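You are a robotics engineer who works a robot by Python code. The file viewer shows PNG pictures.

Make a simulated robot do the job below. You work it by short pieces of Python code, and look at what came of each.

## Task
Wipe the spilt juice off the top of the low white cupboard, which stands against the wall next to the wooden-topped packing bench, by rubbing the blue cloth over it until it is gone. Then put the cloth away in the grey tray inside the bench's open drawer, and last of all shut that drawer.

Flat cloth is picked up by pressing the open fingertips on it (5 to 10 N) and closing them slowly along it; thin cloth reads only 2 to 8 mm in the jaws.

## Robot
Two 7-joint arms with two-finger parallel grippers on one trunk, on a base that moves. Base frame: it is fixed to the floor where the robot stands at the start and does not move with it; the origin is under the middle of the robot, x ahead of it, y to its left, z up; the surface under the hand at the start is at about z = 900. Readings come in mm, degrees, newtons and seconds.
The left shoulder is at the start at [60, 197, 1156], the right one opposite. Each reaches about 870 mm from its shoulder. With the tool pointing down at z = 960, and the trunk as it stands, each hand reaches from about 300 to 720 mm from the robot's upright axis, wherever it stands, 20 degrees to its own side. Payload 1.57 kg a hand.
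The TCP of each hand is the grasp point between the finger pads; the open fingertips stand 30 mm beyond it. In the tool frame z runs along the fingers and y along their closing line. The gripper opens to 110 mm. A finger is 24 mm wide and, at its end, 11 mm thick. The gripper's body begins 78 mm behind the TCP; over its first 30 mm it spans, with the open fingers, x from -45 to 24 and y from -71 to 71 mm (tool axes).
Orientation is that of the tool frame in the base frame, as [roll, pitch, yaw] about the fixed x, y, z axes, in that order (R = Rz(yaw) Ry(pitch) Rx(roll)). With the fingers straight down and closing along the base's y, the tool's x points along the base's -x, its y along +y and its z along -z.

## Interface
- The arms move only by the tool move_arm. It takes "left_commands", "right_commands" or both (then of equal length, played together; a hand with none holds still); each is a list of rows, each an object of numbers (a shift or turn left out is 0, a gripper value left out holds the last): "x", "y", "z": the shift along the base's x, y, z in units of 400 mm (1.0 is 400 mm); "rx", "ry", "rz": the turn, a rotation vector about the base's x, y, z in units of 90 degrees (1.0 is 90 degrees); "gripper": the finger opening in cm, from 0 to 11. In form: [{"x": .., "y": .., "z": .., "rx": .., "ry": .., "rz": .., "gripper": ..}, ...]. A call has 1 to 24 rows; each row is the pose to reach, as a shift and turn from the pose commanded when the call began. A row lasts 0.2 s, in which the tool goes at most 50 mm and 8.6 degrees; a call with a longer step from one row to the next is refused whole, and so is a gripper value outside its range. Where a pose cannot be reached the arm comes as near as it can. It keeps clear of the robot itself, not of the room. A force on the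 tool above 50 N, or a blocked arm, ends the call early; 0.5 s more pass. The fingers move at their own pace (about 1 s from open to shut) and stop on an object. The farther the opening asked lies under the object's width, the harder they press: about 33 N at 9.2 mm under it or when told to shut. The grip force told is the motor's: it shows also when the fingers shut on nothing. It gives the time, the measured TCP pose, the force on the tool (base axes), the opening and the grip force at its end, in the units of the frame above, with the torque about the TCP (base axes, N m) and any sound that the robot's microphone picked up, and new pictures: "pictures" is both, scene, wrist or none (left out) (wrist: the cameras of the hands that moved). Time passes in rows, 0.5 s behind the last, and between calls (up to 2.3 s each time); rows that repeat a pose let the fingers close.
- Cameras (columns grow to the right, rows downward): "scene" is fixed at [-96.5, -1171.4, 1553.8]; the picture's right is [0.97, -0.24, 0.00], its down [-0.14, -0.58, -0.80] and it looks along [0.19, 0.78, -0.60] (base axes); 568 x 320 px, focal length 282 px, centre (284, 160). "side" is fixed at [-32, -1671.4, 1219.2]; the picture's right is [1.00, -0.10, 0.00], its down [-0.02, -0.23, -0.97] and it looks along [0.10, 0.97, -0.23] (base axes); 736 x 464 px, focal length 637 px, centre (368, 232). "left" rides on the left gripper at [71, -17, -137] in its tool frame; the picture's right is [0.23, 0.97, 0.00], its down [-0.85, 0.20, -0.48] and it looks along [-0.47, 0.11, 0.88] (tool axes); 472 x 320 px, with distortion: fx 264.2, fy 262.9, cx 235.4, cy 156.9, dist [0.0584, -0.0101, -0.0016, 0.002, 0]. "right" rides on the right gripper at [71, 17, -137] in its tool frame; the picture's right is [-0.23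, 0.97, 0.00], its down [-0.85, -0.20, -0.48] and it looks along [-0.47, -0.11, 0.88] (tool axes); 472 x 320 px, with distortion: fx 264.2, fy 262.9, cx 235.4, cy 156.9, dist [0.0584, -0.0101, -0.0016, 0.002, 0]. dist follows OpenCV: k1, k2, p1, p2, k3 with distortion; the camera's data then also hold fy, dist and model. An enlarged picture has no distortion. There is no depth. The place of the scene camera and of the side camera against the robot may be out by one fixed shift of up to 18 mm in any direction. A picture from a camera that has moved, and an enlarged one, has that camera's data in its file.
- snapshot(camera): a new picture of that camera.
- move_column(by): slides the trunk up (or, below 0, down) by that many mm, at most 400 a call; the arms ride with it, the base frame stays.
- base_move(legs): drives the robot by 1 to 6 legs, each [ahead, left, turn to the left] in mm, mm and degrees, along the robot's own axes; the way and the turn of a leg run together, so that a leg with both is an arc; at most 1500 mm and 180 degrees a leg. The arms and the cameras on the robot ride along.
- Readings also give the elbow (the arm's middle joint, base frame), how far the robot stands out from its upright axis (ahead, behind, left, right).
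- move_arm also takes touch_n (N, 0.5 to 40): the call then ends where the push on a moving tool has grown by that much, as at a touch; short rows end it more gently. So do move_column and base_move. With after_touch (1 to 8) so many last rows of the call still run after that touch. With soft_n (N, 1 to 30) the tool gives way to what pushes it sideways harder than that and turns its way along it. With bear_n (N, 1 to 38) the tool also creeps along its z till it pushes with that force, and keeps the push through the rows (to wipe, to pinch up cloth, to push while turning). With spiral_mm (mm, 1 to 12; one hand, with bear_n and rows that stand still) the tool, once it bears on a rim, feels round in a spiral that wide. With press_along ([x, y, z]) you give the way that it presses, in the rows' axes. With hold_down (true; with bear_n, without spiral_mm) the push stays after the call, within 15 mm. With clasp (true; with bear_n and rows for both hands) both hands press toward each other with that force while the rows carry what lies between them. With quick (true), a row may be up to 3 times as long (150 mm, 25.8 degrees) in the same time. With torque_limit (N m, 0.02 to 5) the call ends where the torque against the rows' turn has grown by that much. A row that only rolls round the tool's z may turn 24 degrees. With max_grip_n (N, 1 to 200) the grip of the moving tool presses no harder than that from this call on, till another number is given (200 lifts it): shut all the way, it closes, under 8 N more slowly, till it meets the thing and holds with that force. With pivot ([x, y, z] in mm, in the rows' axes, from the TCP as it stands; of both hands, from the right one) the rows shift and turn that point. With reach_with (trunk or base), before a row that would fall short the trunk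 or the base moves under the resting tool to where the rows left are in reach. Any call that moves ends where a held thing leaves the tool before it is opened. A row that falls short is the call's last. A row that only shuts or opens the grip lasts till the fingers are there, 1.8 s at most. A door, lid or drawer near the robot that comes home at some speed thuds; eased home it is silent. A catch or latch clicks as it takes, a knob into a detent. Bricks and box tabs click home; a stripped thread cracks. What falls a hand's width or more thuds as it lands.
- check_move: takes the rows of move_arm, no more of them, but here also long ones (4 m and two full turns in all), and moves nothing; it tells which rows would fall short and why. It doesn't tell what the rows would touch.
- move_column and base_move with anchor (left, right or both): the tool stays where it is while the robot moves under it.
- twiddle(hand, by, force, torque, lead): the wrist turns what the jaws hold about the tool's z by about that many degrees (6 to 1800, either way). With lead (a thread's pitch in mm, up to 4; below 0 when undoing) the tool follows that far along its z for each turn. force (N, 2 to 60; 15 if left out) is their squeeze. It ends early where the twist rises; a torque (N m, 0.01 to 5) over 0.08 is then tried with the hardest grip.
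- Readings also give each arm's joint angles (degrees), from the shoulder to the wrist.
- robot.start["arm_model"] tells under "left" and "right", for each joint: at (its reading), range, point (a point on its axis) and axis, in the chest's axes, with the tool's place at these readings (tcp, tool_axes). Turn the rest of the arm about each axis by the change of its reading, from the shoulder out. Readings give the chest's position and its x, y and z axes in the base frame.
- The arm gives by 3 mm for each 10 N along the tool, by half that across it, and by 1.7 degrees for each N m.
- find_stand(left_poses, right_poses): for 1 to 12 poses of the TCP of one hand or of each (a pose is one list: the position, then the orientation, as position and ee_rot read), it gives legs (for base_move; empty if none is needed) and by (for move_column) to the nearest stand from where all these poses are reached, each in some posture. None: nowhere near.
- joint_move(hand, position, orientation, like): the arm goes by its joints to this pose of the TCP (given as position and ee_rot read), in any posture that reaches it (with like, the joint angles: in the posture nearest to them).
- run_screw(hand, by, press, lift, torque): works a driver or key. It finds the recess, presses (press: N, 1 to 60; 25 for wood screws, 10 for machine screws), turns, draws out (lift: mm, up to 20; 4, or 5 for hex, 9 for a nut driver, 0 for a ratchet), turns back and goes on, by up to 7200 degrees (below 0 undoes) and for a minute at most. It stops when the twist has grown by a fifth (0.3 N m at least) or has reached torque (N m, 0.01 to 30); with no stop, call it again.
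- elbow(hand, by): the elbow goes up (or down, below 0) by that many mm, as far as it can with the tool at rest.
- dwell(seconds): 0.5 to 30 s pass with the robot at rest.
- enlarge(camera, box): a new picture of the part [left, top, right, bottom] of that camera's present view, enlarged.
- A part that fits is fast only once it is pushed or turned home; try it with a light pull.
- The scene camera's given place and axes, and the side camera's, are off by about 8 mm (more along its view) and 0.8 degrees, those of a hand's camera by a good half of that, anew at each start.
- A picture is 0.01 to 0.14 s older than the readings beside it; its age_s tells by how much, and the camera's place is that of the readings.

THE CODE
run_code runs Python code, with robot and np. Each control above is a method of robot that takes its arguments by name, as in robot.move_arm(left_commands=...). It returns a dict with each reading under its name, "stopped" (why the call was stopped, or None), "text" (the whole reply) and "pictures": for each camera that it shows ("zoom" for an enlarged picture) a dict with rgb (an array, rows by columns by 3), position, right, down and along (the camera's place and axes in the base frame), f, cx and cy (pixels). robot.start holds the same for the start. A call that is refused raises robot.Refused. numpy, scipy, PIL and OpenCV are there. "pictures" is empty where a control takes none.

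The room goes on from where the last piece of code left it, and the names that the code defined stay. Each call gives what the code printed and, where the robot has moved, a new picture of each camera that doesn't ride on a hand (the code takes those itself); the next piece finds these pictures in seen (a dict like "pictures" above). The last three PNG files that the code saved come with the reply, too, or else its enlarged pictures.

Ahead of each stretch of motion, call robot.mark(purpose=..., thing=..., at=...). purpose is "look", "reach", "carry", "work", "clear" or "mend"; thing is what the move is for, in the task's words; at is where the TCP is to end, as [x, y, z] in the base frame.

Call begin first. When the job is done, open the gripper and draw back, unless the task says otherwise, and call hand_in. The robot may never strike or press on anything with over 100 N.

Request:
begin()

```text
The code runs in /workdir/runs/start0.
time: 0.0
left_position: [449.8, -34.3, 1095.0]
left_ee_rot: [179.9, -0.1, 180.0]
left_ft_force: [-0.2, -0.4, 0.2]
left_moment: [0.0, 0.02, -0.01]
left_width: 110.3
left_gripper_force: 0.0
left_joint angles: [-23.5, 22.7, 9.4, 90.6, -3.9, 66.9, 33.7]
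left_elbow: [197.2, 128.7, 1429.5]
right_position: [353.9, -380.5, 1125.3]
right_ee_rot: [180.0, -0.1, -180.0]
right_ft_force: [0.7, 0.2, -1.0]
right_moment: [0.03, 0.0, 0.03]
right_width: 110.4
right_gripper_force: 0.2
right_joint angles: [37.3, 2.2, 5.5, 112.1, -0.2, 65.7, -31.7]
right_elbow: [100.2, -224.2, 1463.2]
trunk travel left (down, up): [-651.0, 339.0]
robot x, y, heading: [1.8, 1.5, 0.1]
stands out: [500.0, 290.0, 284.0, 452.0]
chest position: [2.5, -1.8, 1155.1]
chest axes: [[1.0, 0.0, -0.0017], [0.0, 1.0, 0.0013], [0.0017, -0.0013, 1.0]]
at 0 s; pictures: scene, side
```

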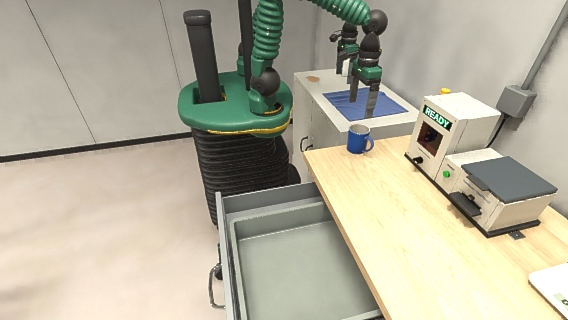

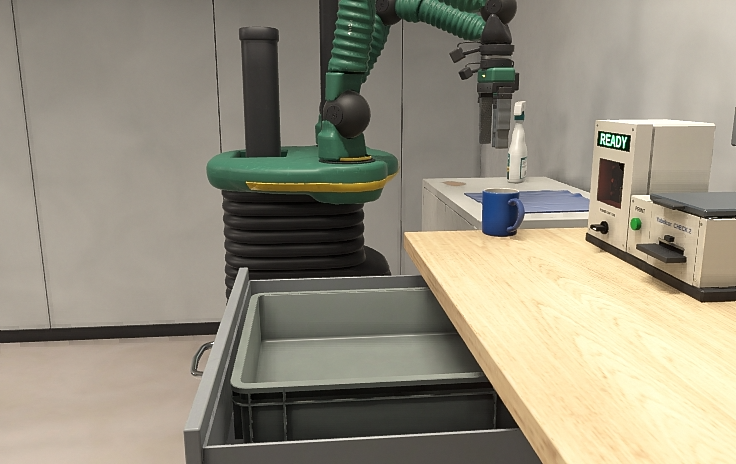

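```python
from PIL import Image
import cv2
print(robot.start.keys())
for k,v in robot.start.items():
    if k not in ('pictures','text'): print(k, v)
def save(p,name,scale=1):
    im=Image.fromarray(np.asarray(p['rgb']).astype(np.uint8))
    if scale!=1: im=im.resize((int(im.width*scale),int(im.height*scale)),Image.LANCZOS)
    im.save(name)
L0=robot.snapshot(camera='left')['pictures']['left']
R0=robot.snapshot(camera='right')['pictures']['right']
save(L0,'l0.png',2); save(R0,'r0.png',2)
z=robot.enlarge(camera='scene',box=[280,50,440,160])['pictures']['zoom']
save(z,'z.png')
print({k:v for k,v in z.items() if k!='rgb'}, z['rgb'].shape)
print({k:v for k,v in L0.items() if k!='rgb'})
```

```text
dict_keys(['stopped', 'text', 'time', 'left_position', 'left_ee_rot', 'left_ft_force', 'left_moment', 'left_width', 'left_gripper_force', 'left_joint angles', 'left_elbow', 'right_position', 'right_ee_rot', 'right_ft_force', 'right_moment', 'right_width', 'right_gripper_force', 'right_joint angles', 'right_elbow', 'trunk travel left (down, up)', 'robot x, y, heading', 'stands out', 'chest position', 'chest axes', 'pictures', 'arm_model'])
stopped None
time 0.0
left_position [449.8, -34.3, 1095.0]
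left_ee_rot [179.9, -0.1, 180.0]
left_ft_force [-0.2, -0.4, 0.2]
left_moment [0.0, 0.02, -0.01]
left_width 110.3
left_gripper_force 0.0
left_joint angles [-23.5, 22.7, 9.4, 90.6, -3.9, 66.9, 33.7]
left_elbow [197.2, 128.7, 1429.5]
right_position [353.9, -380.5, 1125.3]
right_ee_rot [180.0, -0.1, -180.0]
right_ft_force [0.7, 0.2, -1.0]
right_moment [0.03, 0.0, 0.03]
right_width 110.4
right_gripper_force 0.2
right_joint angles [37.3, 2.2, 5.5, 112.1, -0.2, 65.7, -31.7]
right_elbow [100.2, -224.2, 1463.2]
trunk travel left (down, up) [-651.0, 339.0]
robot x, y, heading [1.8, 1.5, 0.1]
stands out [500.0, 290.0, 284.0, 452.0]
chest position [2.5, -1.8, 1155.1]
chest axes [[1.0, 0.0, -0.0017], [0.0, 1.0, 0.0013], [0.0017, -0.0013, 1.0]]
arm_model {'left': {'at': [-23.49, 22.73, 9.37, 90.6, -3.93, 66.95, 33.68], 'range': [[-129.0, 129.0], [-18.0, 155.0], [-147.0, 147.0], [2.0, 147.0], [-164.0, 164.0], [-115.0, 115.0], [-172.0, 172.0]], 'point': [[58.2, 198.5, -99.2], [58.0, 198.7, 0.8], [90.9, 184.4, 86.8], [194.9, 133.0, 274.1], [283.6, 76.8, 268.2], [444.9, -30.7, 186.4], [445.1, -30.8, 116.4]], 'axis': [[-0.0017, 0.0013, 1.0], [0.3986, 0.9171, -0.0005], [-0.3528, 0.1528, -0.9232], [0.5312, 0.8449, -0.0631], [-0.7666, 0.511, 0.3889], [0.5547, 0.8321, 0.0], [-0.0024, 0.0016, 1.0]], 'slides': [False, False, False, False, False, False, False], 'tcp': [445.5, -31.1, -56.6], 'tool_axes': [[-1.0, 0.0001, -0.0024], [0.0001, 1.0, -0.0016], [0.0024, -0.0016, -1.0]]}, 'right': {'at': [37.3, 2.18, 5.51, 112.1, -0.2, 65.7, -31.74], 'range': [[-129.0, 129.0], [-18.0, 155.0], [-147.0, 147.0], [2.0, 147.0], [-164.0, 164.0], [-115.0, 115.0], [-172.0, 172.0]], 'point': [[58.2, -195.8, -98.7], [58.0, -195.7, 1.3], [60.7, -197.7, 94.4], [97.0, -221.2, 310.5], [186.2, -276.4, 302.4], [349.5, -377.3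, 216.3], [349.7, -377.4, 146.3]], 'axis': [[0.0017, -0.0013, -1.0], [0.606, 0.7955, 0.0], [0.0285, -0.0218, 0.9994], [0.5269, 0.8499, 0.0035], [0.7763, -0.4796, -0.4091], [0.5257, 0.8507, 0.0003], [0.0025, -0.0012, -1.0]], 'slides': [False, False, False, False, False, False, False], 'tcp': [350.1, -377.6, -26.7], 'tool_axes': [[-1.0, -0.0004, -0.0025], [-0.0004, 1.0, -0.0012], [0.0025, -0.0012, -1.0]]}}
{'position': array([  -96.5, -1171.4,  1553.8]), 'right': array([ 0.9716, -0.2365,  0.    ]), 'down': array([-0.1416, -0.5818, -0.8009]), 'along': array([ 0.1894,  0.7782, -0.5988]), 'f': 821.6, 'cx': 62.9, 'cy': 320.0, 'age_s': 0.018} (320, 568, 3)
{'position': array([ 376.7,  -49.4, 1233.3]), 'right': array([-0.2268,  0.974 ,  0.002 ]), 'down': array([0.8556, 0.1983, 0.4783]), 'along': array([ 0.4654,  0.1102, -0.8782]), 'f': 264.2, 'cx': 235.4, 'cy': 156.9, 'fy': 262.9, 'dist': array([ 0.0584, -0.0101, -0.0016,  0.002 ,  0.    ]), 'model': 'radial', 'age_s': 0.026}
at 0 s; pictures: l0.png, r0.png, z.png
```

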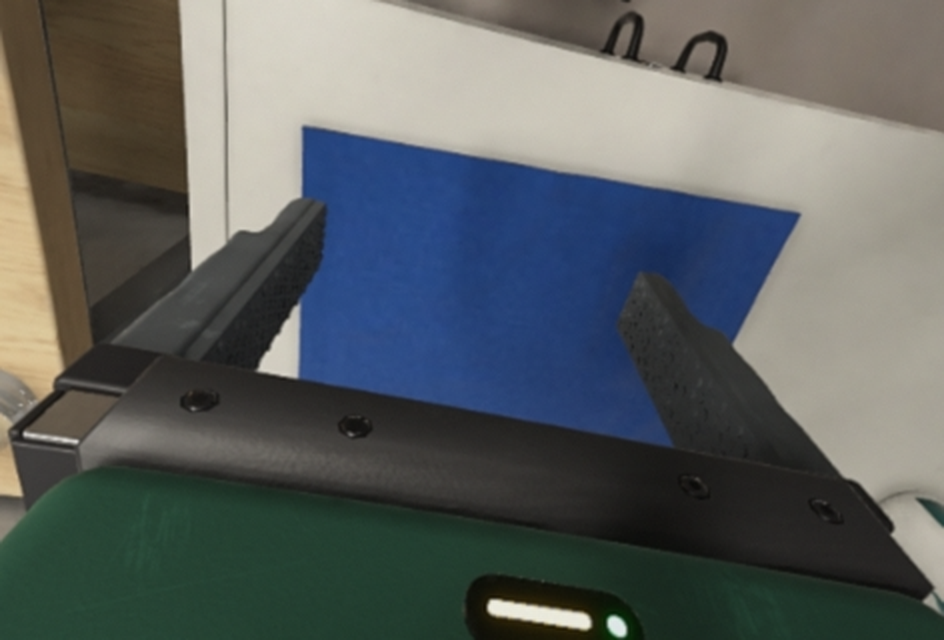

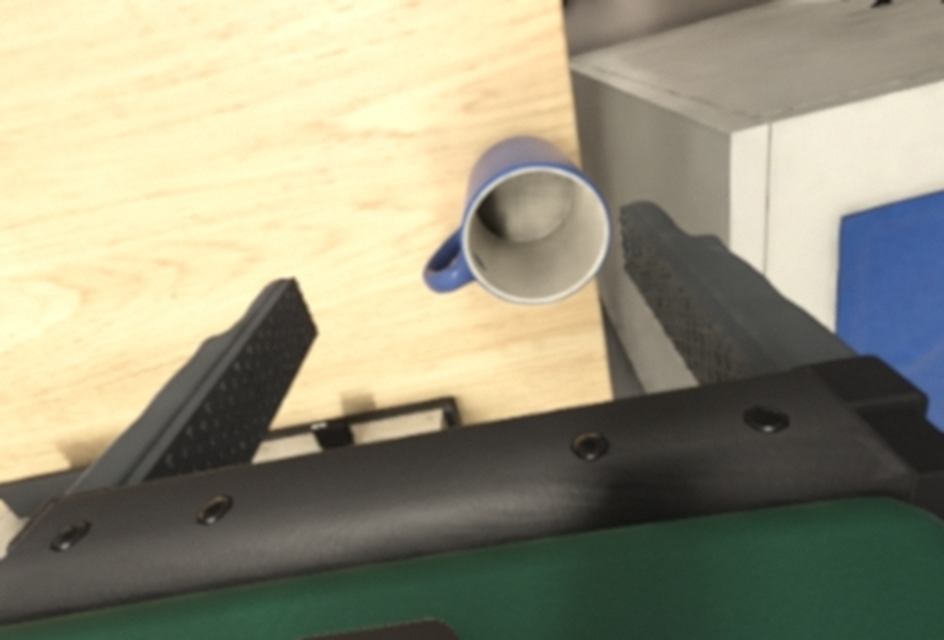

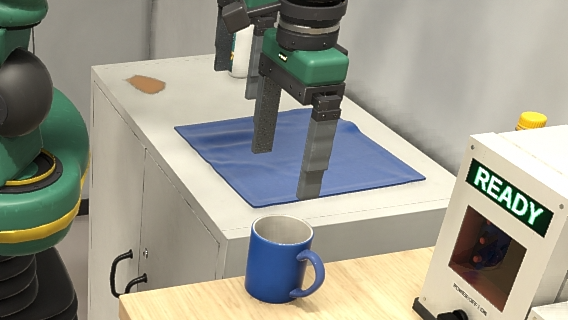

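```python
Z0=z
def zoom(cam,box,name,scale=1):
    z=robot.enlarge(camera=cam,box=box)['pictures']['zoom']; save(z,name,scale); return z
Z1=zoom('scene',[285,55,375,105],'z1.png',2)
Z2=zoom('side',[410,120,600,240],'z2.png',1.5)
Z3=zoom('side',[415,150,535,225],'z3.png',1.5)
def ray(p,u,v):
    fx=p['f']; fy=p.get('fy',fx)
    if 'dist' in p and p['dist'] is not None:
        K=np.array([[fx,0,p['cx']],[0,fy,p['cy']],[0,0,1.]])
        x,y=cv2.undistortPoints(np.array([[[u,v]]],float),K,np.array(p['dist'],float))[0,0]
    else: x,y=(u-p['cx'])/fx,(v-p['cy'])/fy
    d=x*np.array(p['right'])+y*np.array(p['down'])+np.array(p['along'])
    return np.array(p['position'],float),d/np.linalg.norm(d)
def hit(p,u,v,val,ax=2):
    o,d=ray(p,u,v); return o+d*(val-o[ax])/d[ax]
def tri(*obs):
    A=np.zeros((3,3));b=np.zeros(3);rs=[ray(*o) for o in obs]
    for o,d in rs:
        M=np.eye(3)-np.outer(d,d);A+=M;b+=M@o
    X=np.linalg.solve(A,b)
    return X.round(1),[round(float(np.linalg.norm(np.cross(X-o,d))),1) for o,d in rs]
def proj(p,X):
    q=np.array(X,float)-p['position']; c=np.array([q@p['right'],q@p['down'],q@p['along']])
    fx=p['f']; fy=p.get('fy',fx)
    if 'dist' in p:
        K=np.array([[fx,0,p['cx']],[0,fy,p['cy']],[0,0,1.]])
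        return cv2.projectPoints(c[None],np.zeros(3),np.zeros(3),K,np.array(p['dist'],float))[0][0,0]
    return np.array([p['cx']+fx*c[0]/c[2],p['cy']+fy*c[1]/c[2]])
np.set_printoptions(precision=1,suppress=True)
print('cloth near-right', tri((L0,151.5,63),(R0,420,108),(Z0,253,207)))
print('cloth near-left', tri((L0,400,106.5),(Z0,175,127)))
print('cupboard corner', tri((R0,365,66),(Z0,225,239)))
for n,uv in dict(c1=(253,207),c2=(175,127),c3=(425,178),stain=(146,85),cupFL=(92,66),cupFR=(225,239),bottle=(240,77)).items(): print(n,hit(Z0,*uv,900))
```

```text
cloth near-right (array([ 454.6, -138.5,  914.7]), [9.9, 11.6, 12.4])
cloth near-left (array([431.2, 150.1, 940.2]), [4.0, 4.0])
cupboard corner (array([ 373.5, -229.9,  933.6]), [1.4, 1.4])
c1 [483.8 -96.3 900. ]
c2 [469.  233.8 900. ]
c3 [815.3 -71.5 900. ]
stain [483.8 456.7 900. ]
cupFL [401.6 596.6 900. ]
cupFR [ 400.4 -179.2  900. ]
bottle [699.6 453.1 900. ]
at 0 s; pictures: z1.png, z2.png, z3.png
```

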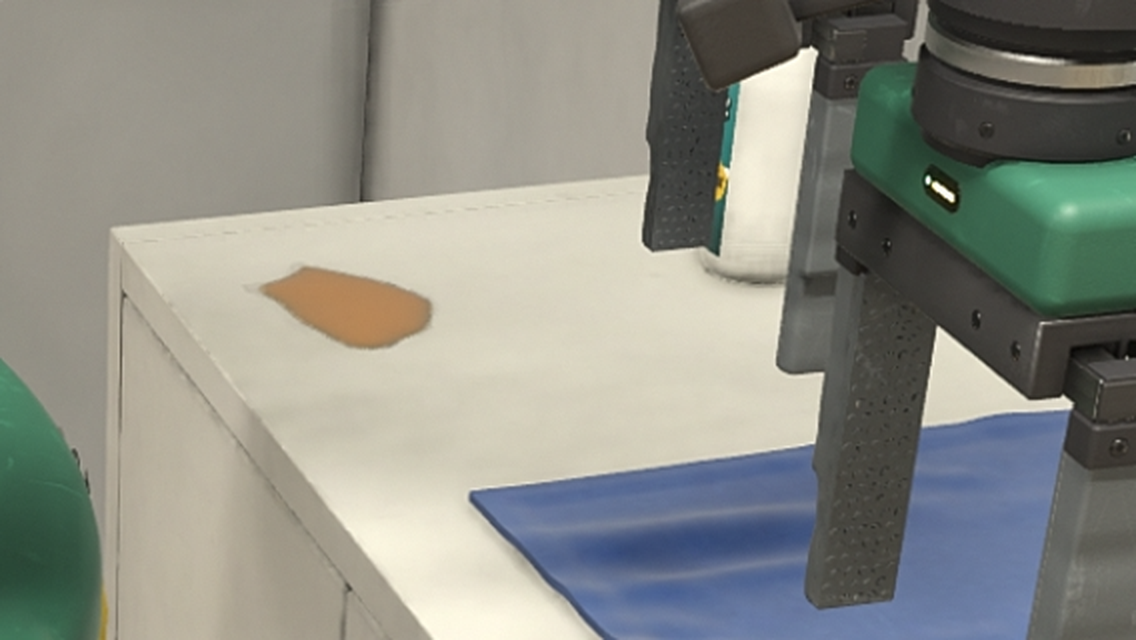

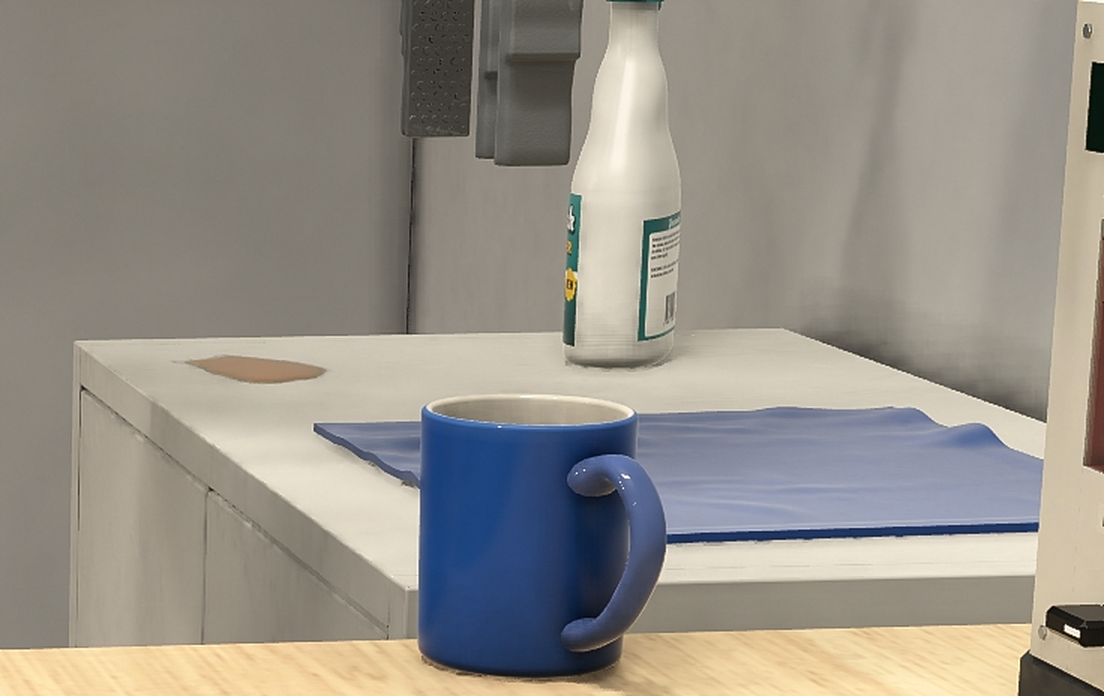

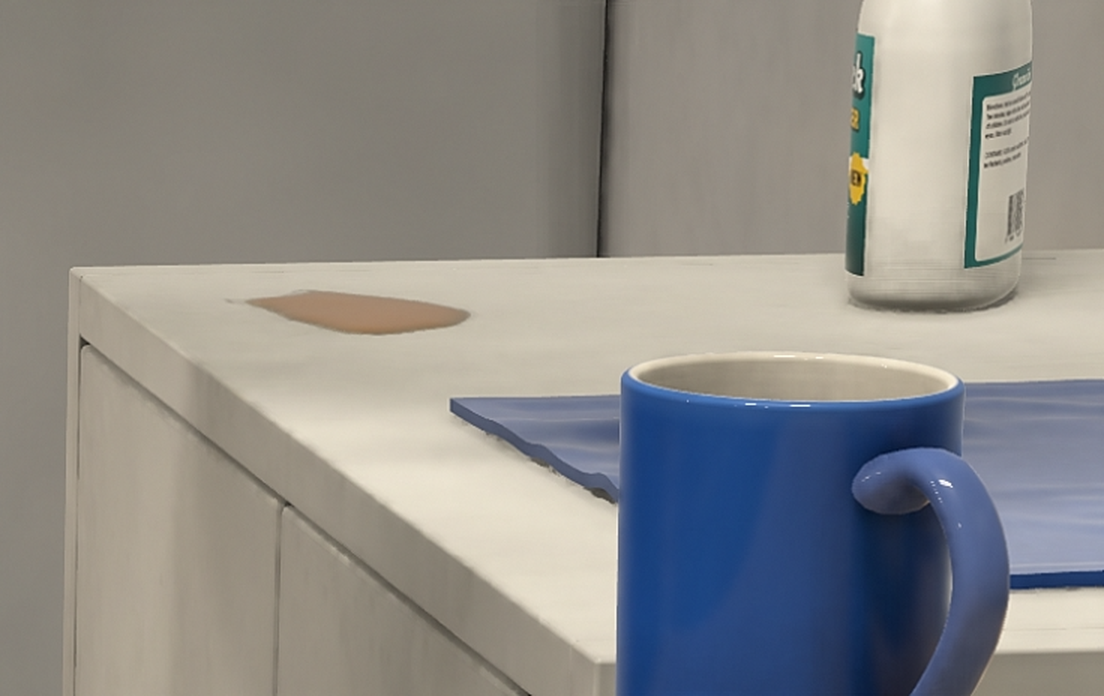

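```python
print('L-R cloth', tri((L0,151.5,63),(R0,420,108)))
for zz in (880,900,920):
    print(zz, hit(L0,151.5,63,zz), hit(R0,420,108,zz), hit(L0,400,106.5,zz), 'corner',hit(R0,365,66,zz), 'edge',hit(L0,200,2,zz),hit(L0,470,65,zz), 'side', hit(L0,90,2,zz),hit(L0,95,130,zz))
from PIL import ImageDraw
def overlay(p,pts,name,scale=2):
    im=Image.fromarray(np.asarray(p['rgb']).astype(np.uint8)); im=im.resize((int(im.width*scale),int(im.height*scale)),Image.LANCZOS)
    d=ImageDraw.Draw(im)
    for X in pts:
        u,v=proj(p,X)*scale; d.ellipse([u-2,v-2,u+2,v+2],fill='red')
    im.save(name)
tips=[]
for T in ([353.9,-380.5,1095.3],[449.8,-34.3,1065]):
    for sy in (-1,1):
        for sx in (-1,1):
            tips.append(np.array(T)+[12*sx,-66 if sy<0 else 55,0])
Z4=zoom('side',[455,95,555,158],'z4.png',1.5)
Z5=zoom('scene',[320,62,420,122],'z5.png',2)
overlay(Z4,tips,'z4.png',1.5); overlay(Z5,tips,'z5.png',2)
for t in tips: print(t,proj(Z4,t)*1.5,proj(Z5,t)*2)
```

```text
L-R cloth (array([ 457. , -137.4,  891.4]), [3.7, 3.7])
880 [ 456. -139.  880.] [ 466.4 -130.8  880. ] [438.2 193.6 880. ] corner [ 386.8 -207.2  880. ] edge [377.3 -90.  880. ] [372.7 247.2 880. ] side [ 407. -210.  880.] [ 566.6 -209.7  880. ]
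900 [ 451.5 -133.9  900. ] [ 456.8 -143.   900. ] [434.7 179.8 900. ] corner [ 381.4 -215.5  900. ] edge [377.2 -87.7 900. ] [372.9 230.4 900. ] side [ 405.3 -200.9  900. ] [ 555.9 -200.6  900. ]
920 [ 447.  -128.9  920. ] [ 447.2 -155.3  920. ] [431.3 166.1 920. ] corner [ 375.9 -223.7  920. ] edge [377.2 -85.4 920. ] [373.2 213.6 920. ] side [ 403.6 -191.8  920. ] [ 545.1 -191.5  920. ]
[ 341.9 -446.5 1095.3] [455.3 587.5] [482.5 664.3]
[ 365.9 -446.5 1095.3] [586.8 586.2] [554.2 655.1]
[ 341.9 -325.5 1095.3] [272.8 526.1] [320.5 490.8]
[ 365.9 -325.5 1095.3] [393.3 525.1] [386.4 483.2]
[ 437.8 -100.3 1065. ] [414.3 567.1] [303.  291.1]
[ 461.8 -100.3 1065. ] [517.1 566.1] [357.6 285.5]
[ 437.8   20.7 1065. ] [271.9 519.7] [191.3 184.3]
[ 461.8   20.7 1065. ] [367.9 518.8] [242.4 179.6]
at 0 s; pictures: z4.png, z5.png
```

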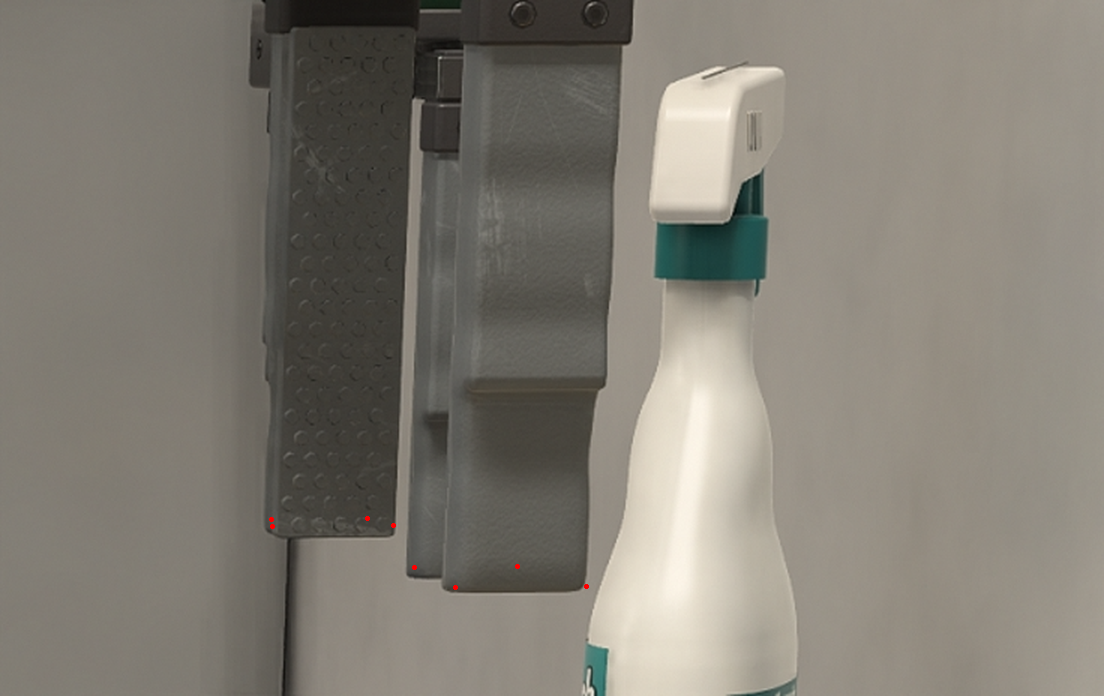

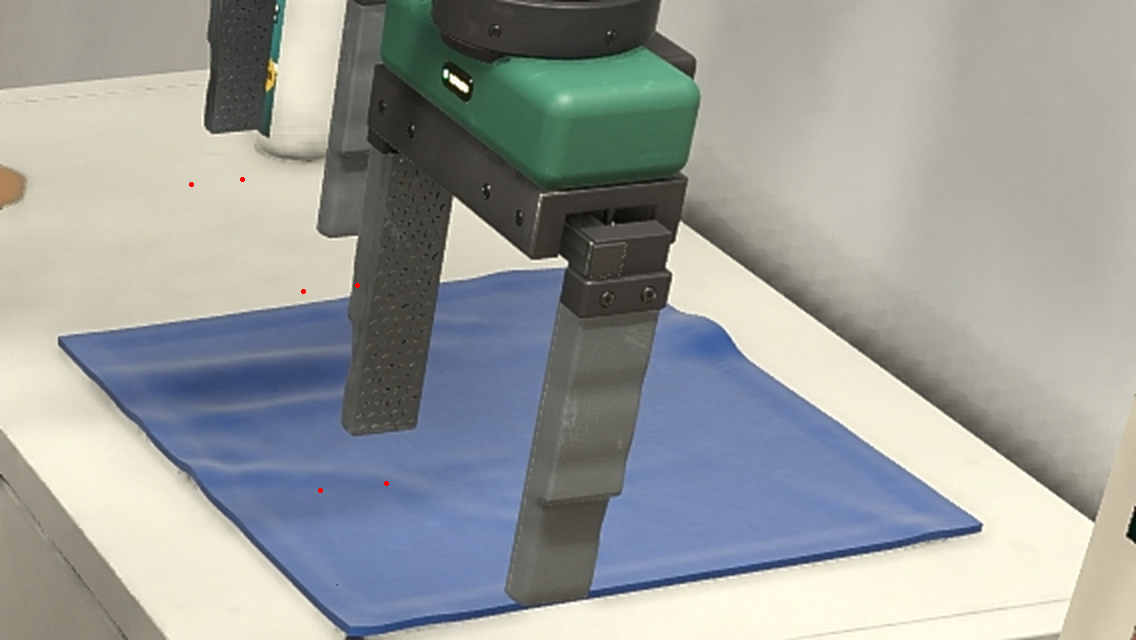

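```python
Z6=zoom('scene',[190,140,350,240],'z6.png',2)
Z7=zoom('scene',[190,215,400,320],'z7.png',2)
Z8=zoom('side',[170,220,560,464],'z8.png',1.5)
```

```text
at 0 s; pictures: z6.png, z7.png, z8.png
```

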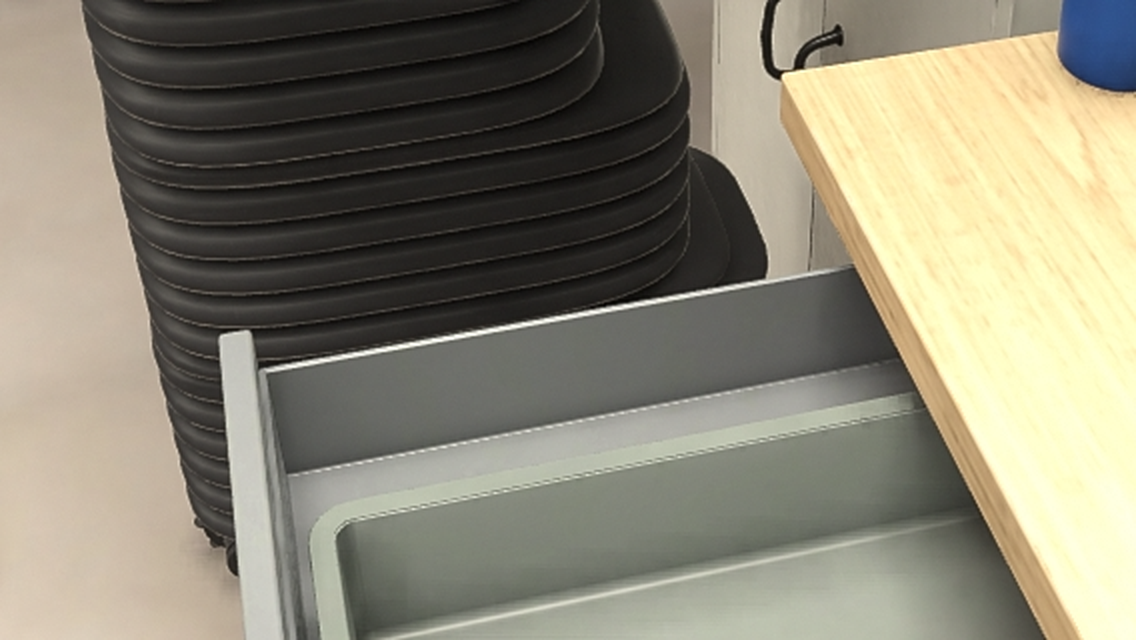

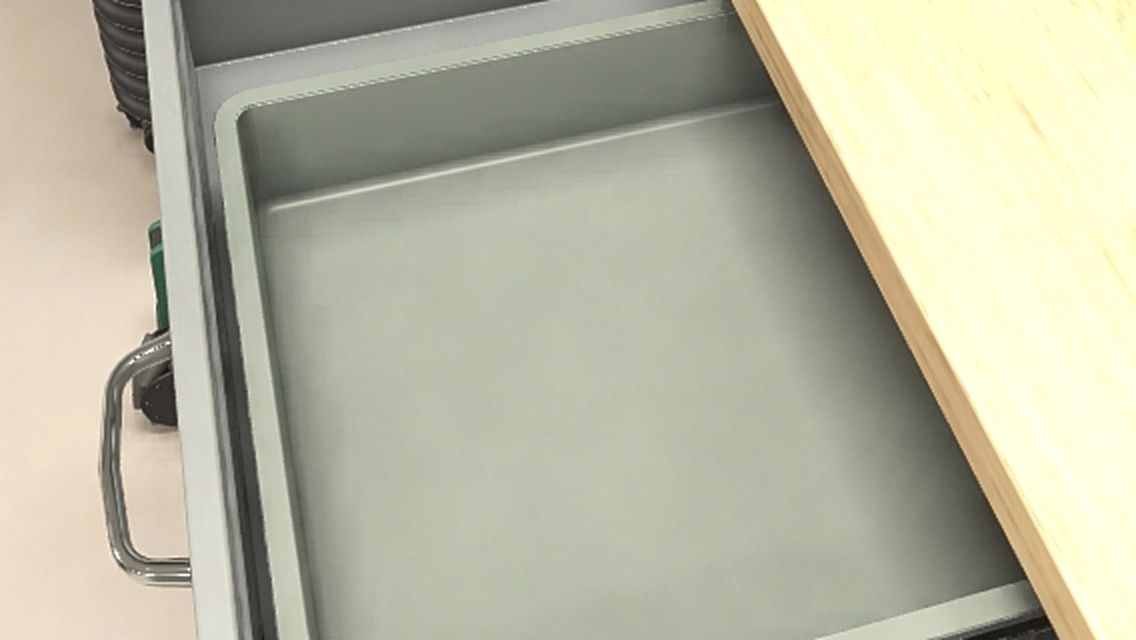

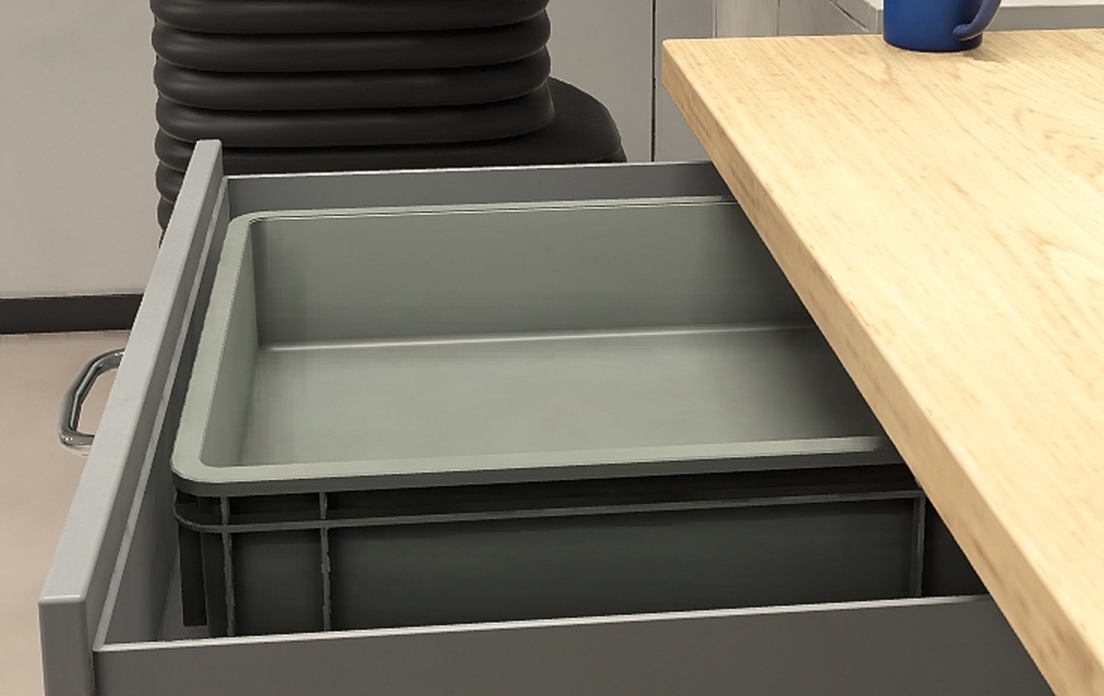

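```python
from scipy.optimize import least_squares
from scipy.spatial.transform import Rotation as Rot
def corr(p,c):
    q=dict(p); Rm=Rot.from_rotvec(np.radians(c[3:6])).as_matrix()
    q['position']=np.array(p['position'])+c[:3]
    for k in ('right','down','along'): q[k]=Rm@np.array(p[k])
    return q
S,D,LL,RR=0,1,2,3
known=[(S,Z5,521/2,606/2,tips[0]),(S,Z5,589/2,598/2,tips[1]),(S,Z5,352/2,435/2,tips[2]),(S,Z5,416/2,429/2,tips[3]),(S,Z5,328/2,237/2,tips[4]),(S,Z5,213/2,133/2,tips[6]),
(D,Z4,453/1.5,591/1.5,tips[0]),(D,Z4,586/1.5,590/1.5,tips[1]),(D,Z4,276/1.5,537/1.5,tips[2]),(D,Z4,396/1.5,536/1.5,tips[3]),(D,Z4,414/1.5,578/1.5,tips[4])]
free={'cupFL':[(S,Z1,111/2,229/2),(D,Z3,71/1.5,268/1.5)],
'cupFR':[(S,Z0,225,239),(D,Z3,600/1.5,664/1.5),(RR,R0,365,66)],
'clothFL':[(S,Z1,470/2,493/2),(D,Z3,451/1.5,398/1.5),(LL,L0,400,106.5)],
'clothFR':[(S,Z5,348/2,628/2),(LL,L0,151.5,63),(RR,R0,420.5,108.5)],
'bench':[(S,Z6,782/2,75/2),(D,Z8,664/1.5,41/1.5)],
'drFL':[(S,Z6,219/2,334/2),(D,Z8,197/1.5,141/1.5)],
'drFLin':[(S,Z6,250/2,330/2),(D,Z8,221/1.5,140/1.5)],
'drside':[(S,Z6,267/2,372/2),(D,Z8,228/1.5,178/1.5)],
'trayrim':[(S,Z6,340/2,526/2),(D,Z8,252/1.5,220/1.5)],
'trayfloor':[(S,Z7,268/2,211/2),(D,Z8,262/1.5,349/1.5)],
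}
names=list(free)
X0=np.concatenate([np.zeros(24)]+[tri(*[o[1:] for o in free[n]])[0] for n in names])
def res(x):
    C=x[:24].reshape(4,6); P=x[24:].reshape(-1,3); r=[]
    def e(c,p,u,v,X):
        return (proj(corr(p,C[c]),X)-[u,v])/p['f']/(0.001 if c<2 else 0.003)
    for c,p,u,v,X in known: r+=list(e(c,p,u,v,X)/1.5)
    for n,X in zip(names,P):
        for c,p,u,v in free[n]: r+=list(e(c,p,u,v,X))
    r+=list((C[:2,:3]/10).ravel())+list((C[:2,3:]/0.6).ravel())+list((C[2:,:3]/3).ravel())+list((C[2:,3:]/0.4).ravel())
    r.append((P[0,2]-P[1,2])/1); r.append((P[2,2]-P[1,2]-5)/2); r.append((P[3,2]-P[1,2]-4)/2)
    return np.array(r)
sol=least_squares(res,X0); CC=sol.x[:24].reshape(4,6)
print(sol.cost); print(CC.round(2))
for n,X in zip(names,sol.x[24:].reshape(-1,3)): print(n,X)
H=sol.x[26]
cs=lambda p:corr(p,CC[0]); cd=lambda p:corr(p,CC[1])
print('stain scene',[hit(cs(Z1),u/2,v/2,H) for u,v in [(248,288),(262,289),(303,266),(365,278),(415,293),(431,312),(415,335),(370,348),(335,340),(295,315)]])
print('stain side',[hit(cd(Z3),u/1.5,v/1.5,H) for u,v in [(247,301),(310,291),(470,315),(375,335)]])
print('cloth back',hit(cs(Z5),982/2,523/2,H+4),hit(cs(Z0),338,112,H+4))
print('bottle',hit(cd(Z3),848/1.5,297/1.5,H),hit(cd(Z3),1020/1.5,295/1.5,H),hit(cd(Z3),935/1.5,312/1.5,H),hit(cs(Z1),760/2,284/2,H),hit(cs(Z1),702/2,258/2,H))
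print('cup back',hit(cd(Z2),782/1.5,328/1.5,H))
```

```text
11.483717973546137
[[-10.2   1.6  -5.2  -0.5   0.5  -0.3]
 [  4.6  -3.8  -2.9   0.2   0.    0.3]
 [  1.6  -1.2   0.4  -0.2  -0.2   0.1]
 [ -1.7   2.7   0.9   0.4   0.1   0.2]]
cupFL [374.8 530.5 896.6]
cupFR [ 379.3 -208.   896.7]
clothFL [436.5 176.1 902. ]
clothFR [ 454.4 -136.1  901.3]
bench [ 181.8 -309.5  897.9]
drFL [-171.4 -409.5  855.3]
drFLin [-154.4 -411.3  856. ]
drside [-149.5 -419.2  829.9]
trayrim [-121.9 -549.7  841.3]
trayfloor [-116.3 -559.7  756.3]
stain scene [array([418.5, 437.5, 896.6]), array([424.7, 434.5, 896.6]), array([453.3, 458.1, 896.6]), array([477.7, 435.1, 896.6]), array([494.7, 410.4, 896.6]), array([494.1, 385.5, 896.6]), array([477.2, 360.4, 896.6]), array([451.5, 350.9, 896.6]), array([438.7, 364.4, 896.6]), array([430. , 398.7, 896.6])]
stain side [array([422.4, 434.2, 896.6]), array([451. , 456.7, 896.6]), array([495.7, 392.4, 896.6]), array([450.8, 349.5, 896.6])]
cloth back [ 774.2 -117.8  900.6] [766.7 162.6 900.6]
bottle [645.4 421.8 896.6] [710.3 420.4 896.6] [665.5 382.6 896.6] [660.5 378.  896.6] [646.8 417.2 896.6]
cup back [820.  537.5 896.6]
at 0 s; pictures: none, as the robot has not moved
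```

```python
last=robot.start
def RM(e): return Rot.from_euler('xyz',e,degrees=True)
def down(yaw=0): return Rot.from_euler('z',yaw,degrees=True)*RM([180,0,180])
def show(r,h='left'):
    global last; last=r
    print('t',r['time'],'stop',r['stopped'],'pos',r[h+'_position'],'rot',r[h+'_ee_rot'],'F',r[h+'_ft_force'],'w',r[h+'_width'],'gf',r[h+'_gripper_force'])
def row(d,rv=(0,0,0),g=None):
    r=dict(x=float(d[0])/400,y=float(d[1])/400,z=float(d[2])/400,rx=float(rv[0])/90,ry=float(rv[1])/90,rz=float(rv[2])/90)
    if g is not None: r['gripper']=float(g)
    return r
def path(h,pts,R1=None,g=None,step=35,astep=6.5,ease=True,n=None):
    """bezier through control points pts (absolute), eased"""
    p0=np.array(last[h+'_position'],float); C=np.array([p0]+[np.array(p,float) for p in pts])
    ts=np.linspace(0,1,400); Q=np.repeat(C[None],400,0)
    while Q.shape[1]>1: Q=Q[:,:-1]*(1-ts)[:,None,None]+Q[:,1:]*ts[:,None,None]
    Q=Q[:,0]; s=np.r_[0,np.cumsum(np.linalg.norm(np.diff(Q,axis=0),axis=1))]
    rv=np.zeros(3) if R1 is None else np.degrees((R1*RM(last[h+'_ee_rot']).inv()).as_rotvec())
    if n is None: n=int(max(2,np.ceil(s[-1]/step),np.ceil(np.linalg.norm(rv)/astep)))
    rows=[]; g0=last[h+'_width']/10
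    for i in range(1,n+1):
        u=i/n; f=0.5*u+0.5*(3*u*u-2*u**3) if ease else u
        p=np.array([np.interp(f*s[-1],s,Q[:,k]) for k in range(3)])
        rows.append(row(p-p0,rv*f,None if g is None else min(11,max(0,g0+(g-g0)*u))))
    return rows
rows=path('left',[[600,23,1060],[607,25,945]],down(3),g=9,step=28)
print(robot.check_move(left_commands=rows)['text'])
robot.mark(purpose='reach',thing='blue cloth',at=[607,25,932])
r=robot.move_arm(left_commands=rows,pictures='wrist'); show(r)
L1=r['pictures']['left']; save(L1,'l1.png',2)
r=robot.move_arm(left_commands=[row([0,0,-3*i]) for i in range(1,10)],touch_n=4); show(r)
print(r['text'])
```

```text
every row is in reach
t 3.5 stop None pos [605.5, 26.1, 947.5] rot [-179.9, 0.1, -177.0] F [-0.4, -1.1, 0.0] w 89.1 gf 0.0
t 5.4 stop stopped in row 7 (left hand): the force on the tool changed by as much as was asked; the commanded pose now lies on the row's line, as far along as the tool got pos [605.4, 27.2, 935.1] rot [-179.9, 0.1, -177.0] F [0.2, 0.4, 1.2] w 89.1 gf 0.0
time: 5.4
left_position: [605.4, 27.2, 935.1]
left_ee_rot: [-179.9, 0.1, -177.0]
left_ft_force: [0.2, 0.4, 1.2]
left_moment: [0.03, 0.01, -0.02]
left_width: 89.1
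left_gripper_force: 0.0
left_joint angles: [-14.6, 56.9, 5.2, 61.7, -4.8, 61.3, 22.7]
left_elbow: [330.7, 123.9, 1297.4]
right_position: [354.4, -380.6, 1125.5]
right_ee_rot: [180.0, -0.1, -180.0]
right_ft_force: [-0.2, 0.0, -0.2]
right_moment: [0.02, 0.03, -0.01]
right_width: 110.4
right_gripper_force: 0.4
right_joint angles: [37.3, 2.2, 5.5, 112.0, -0.2, 65.8, -31.8]
right_elbow: [99.7, -223.0, 1466.4]
left joints allow a turn about the tool's z of: [220.0, -140.0]
trunk travel left (down, up): [-651.0, 339.0]
robot x, y, heading: [1.8, 1.5, 0.1]
stands out: [654.0, 290.0, 278.0, 452.0]
chest position: [2.9, -1.7, 1155.1]
chest axes: [[1.0, 0.0, -0.0021], [0.0, 1.0, 0.0012], [0.0021, -0.0012, 1.0]]
stopped in row 7 (left hand): the force on the tool changed by as much as was asked; the commanded pose now lies on the row's line, as far along as the tool got
at 5 s; pictures: scene, side, l1.png
```

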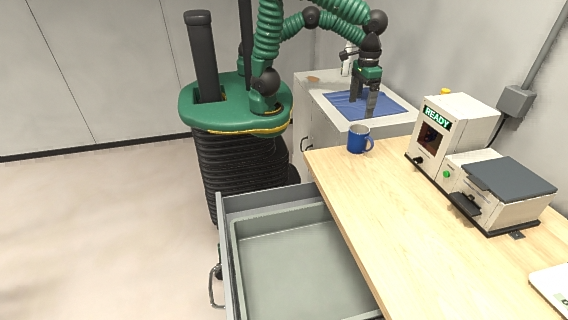

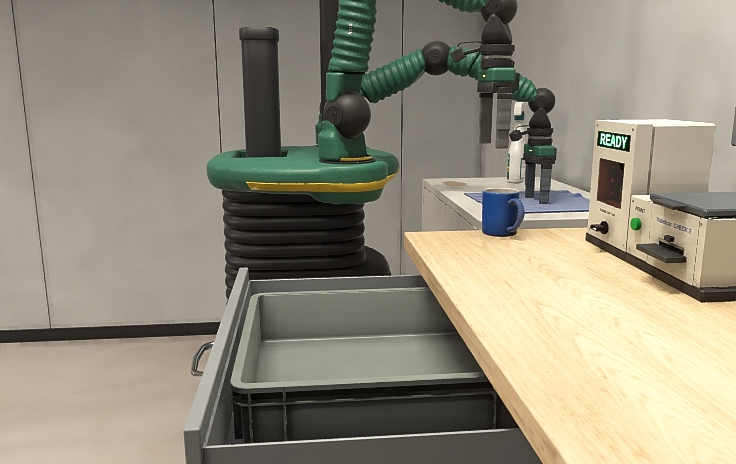

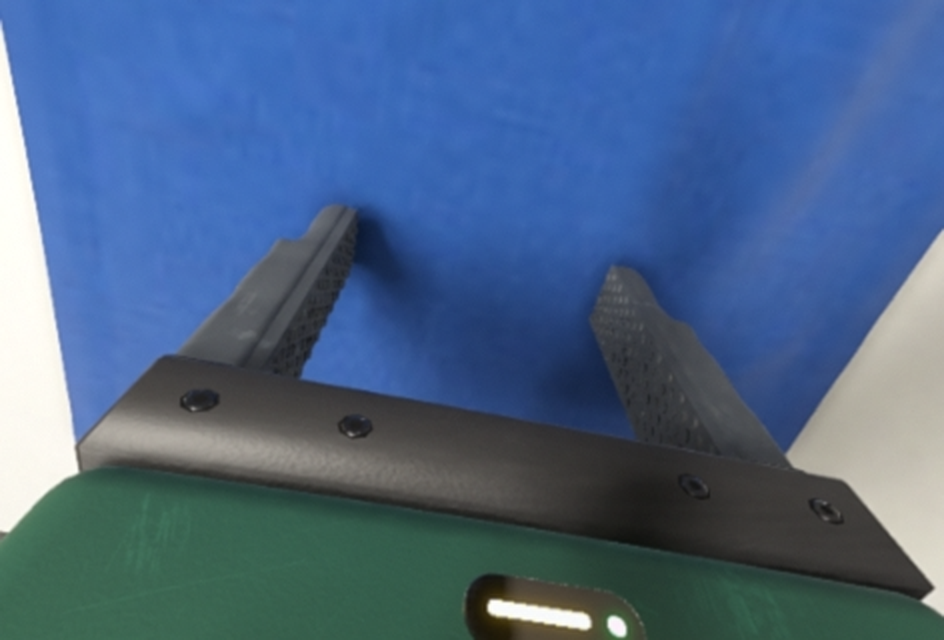

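```python
robot.mark(purpose='reach',thing='blue cloth',at=[605,27,933])
rows=[row([0,0,0],g=8.9)]*3+[row([0,0,0],g=g) for g in np.linspace(8.3,0,14)]+[row([0,0,0],g=0)]
r=robot.move_arm(left_commands=rows,bear_n=7,pictures='wrist'); show(r)
print(r['text'][-500:])
save(r['pictures']['left'],'l1.png',2)
zoom('side',[480,140,610,222],'z1.png',1.3);
```

```text
t 16.1 stop None pos [606.0, 27.8, 932.9] rot [-179.9, 0.2, -177.1] F [-0.4, 0.2, 7.2] w 12.3 gf 30.7
: [0.02, 0.02, -0.05]
right_moment: [-0.04, -0.03, 0.0]
right_width: 110.4
right_gripper_force: 0.1
right_joint angles: [37.3, 2.3, 5.5, 111.9, -0.2, 65.9, -31.7]
right_elbow: [99.7, -223.0, 1466.4]
left joints allow a turn about the tool's z of: [220.0, -140.0]
trunk travel left (down, up): [-651.0, 339.0]
robot x, y, heading: [1.8, 1.5, 0.1]
stands out: [654.0, 290.0, 278.0, 452.0]
chest position: [1.7, -1.6, 1154.6]
chest axes: [[1.0, 0.0, -0.0011], [0.0, 1.0, 0.0012], [0.0011, -0.0012, 1.0]]
at 16 s; pictures: scene, side, l1.png, z1.png
```

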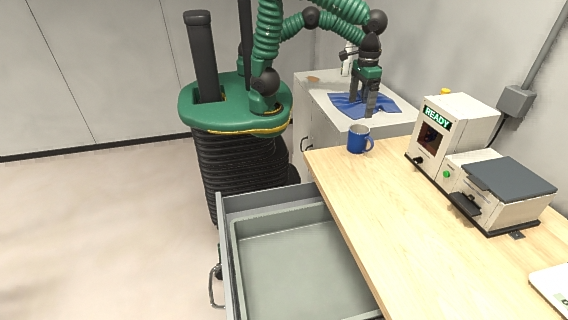

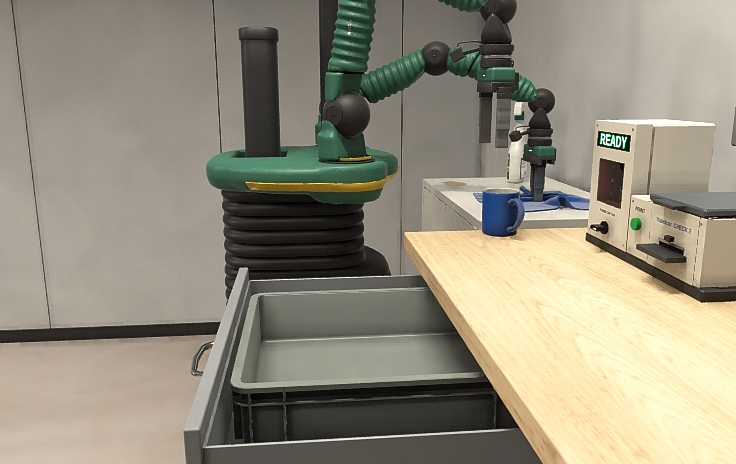

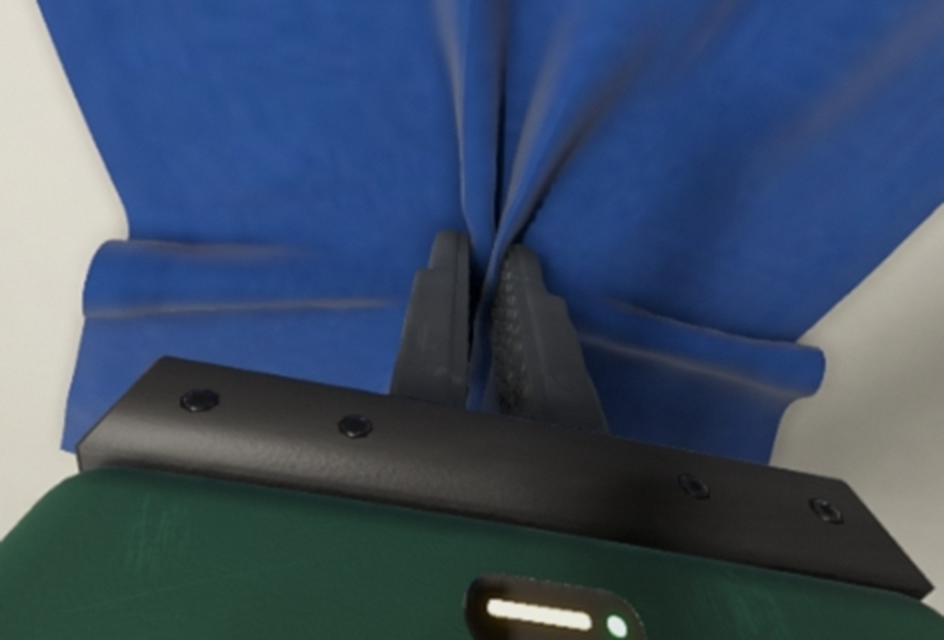

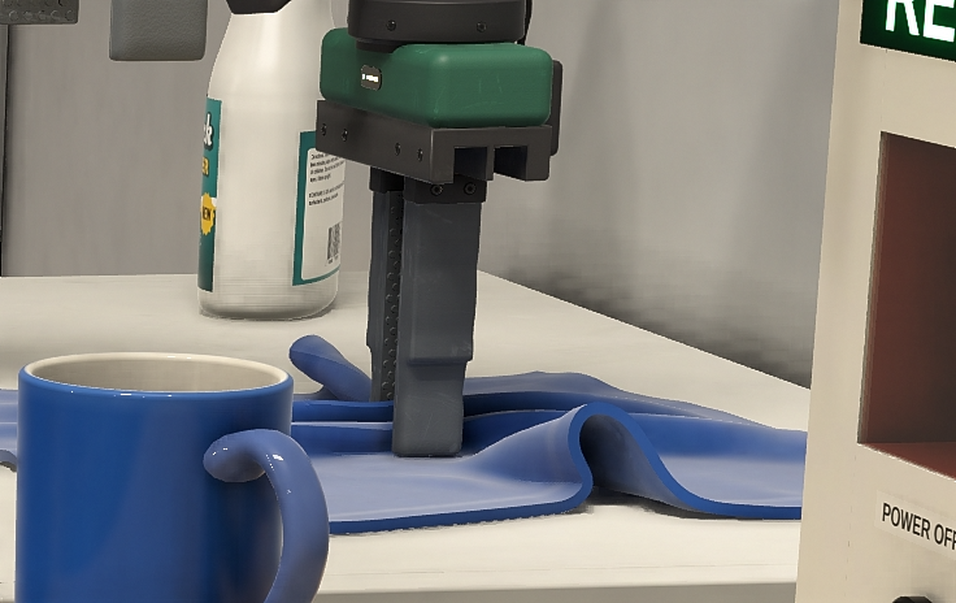

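```python
robot.mark(purpose='carry',thing='blue cloth',at=[455,325,945])
rows=path('left',[[606,28,1040],[520,90,1065],[468,215,1050]],down(3),step=26)
r=robot.move_arm(left_commands=rows,pictures='wrist'); show(r)
L2=r['pictures']['left'];save(L2,'l1.png',2)
Za=zoom('side',[415,110,605,230],'z1.png',1.3)
Zb=zoom('scene',[285,45,405,113],'z2.png',2)
```

```text
t 19.2 stop None pos [468.0, 214.7, 1048.4] rot [-179.9, 0.1, -177.1] F [0.7, -0.6, 0.1] w 12.2 gf 30.9
at 21 s; pictures: scene, side, l1.png, z1.png, z2.png
```

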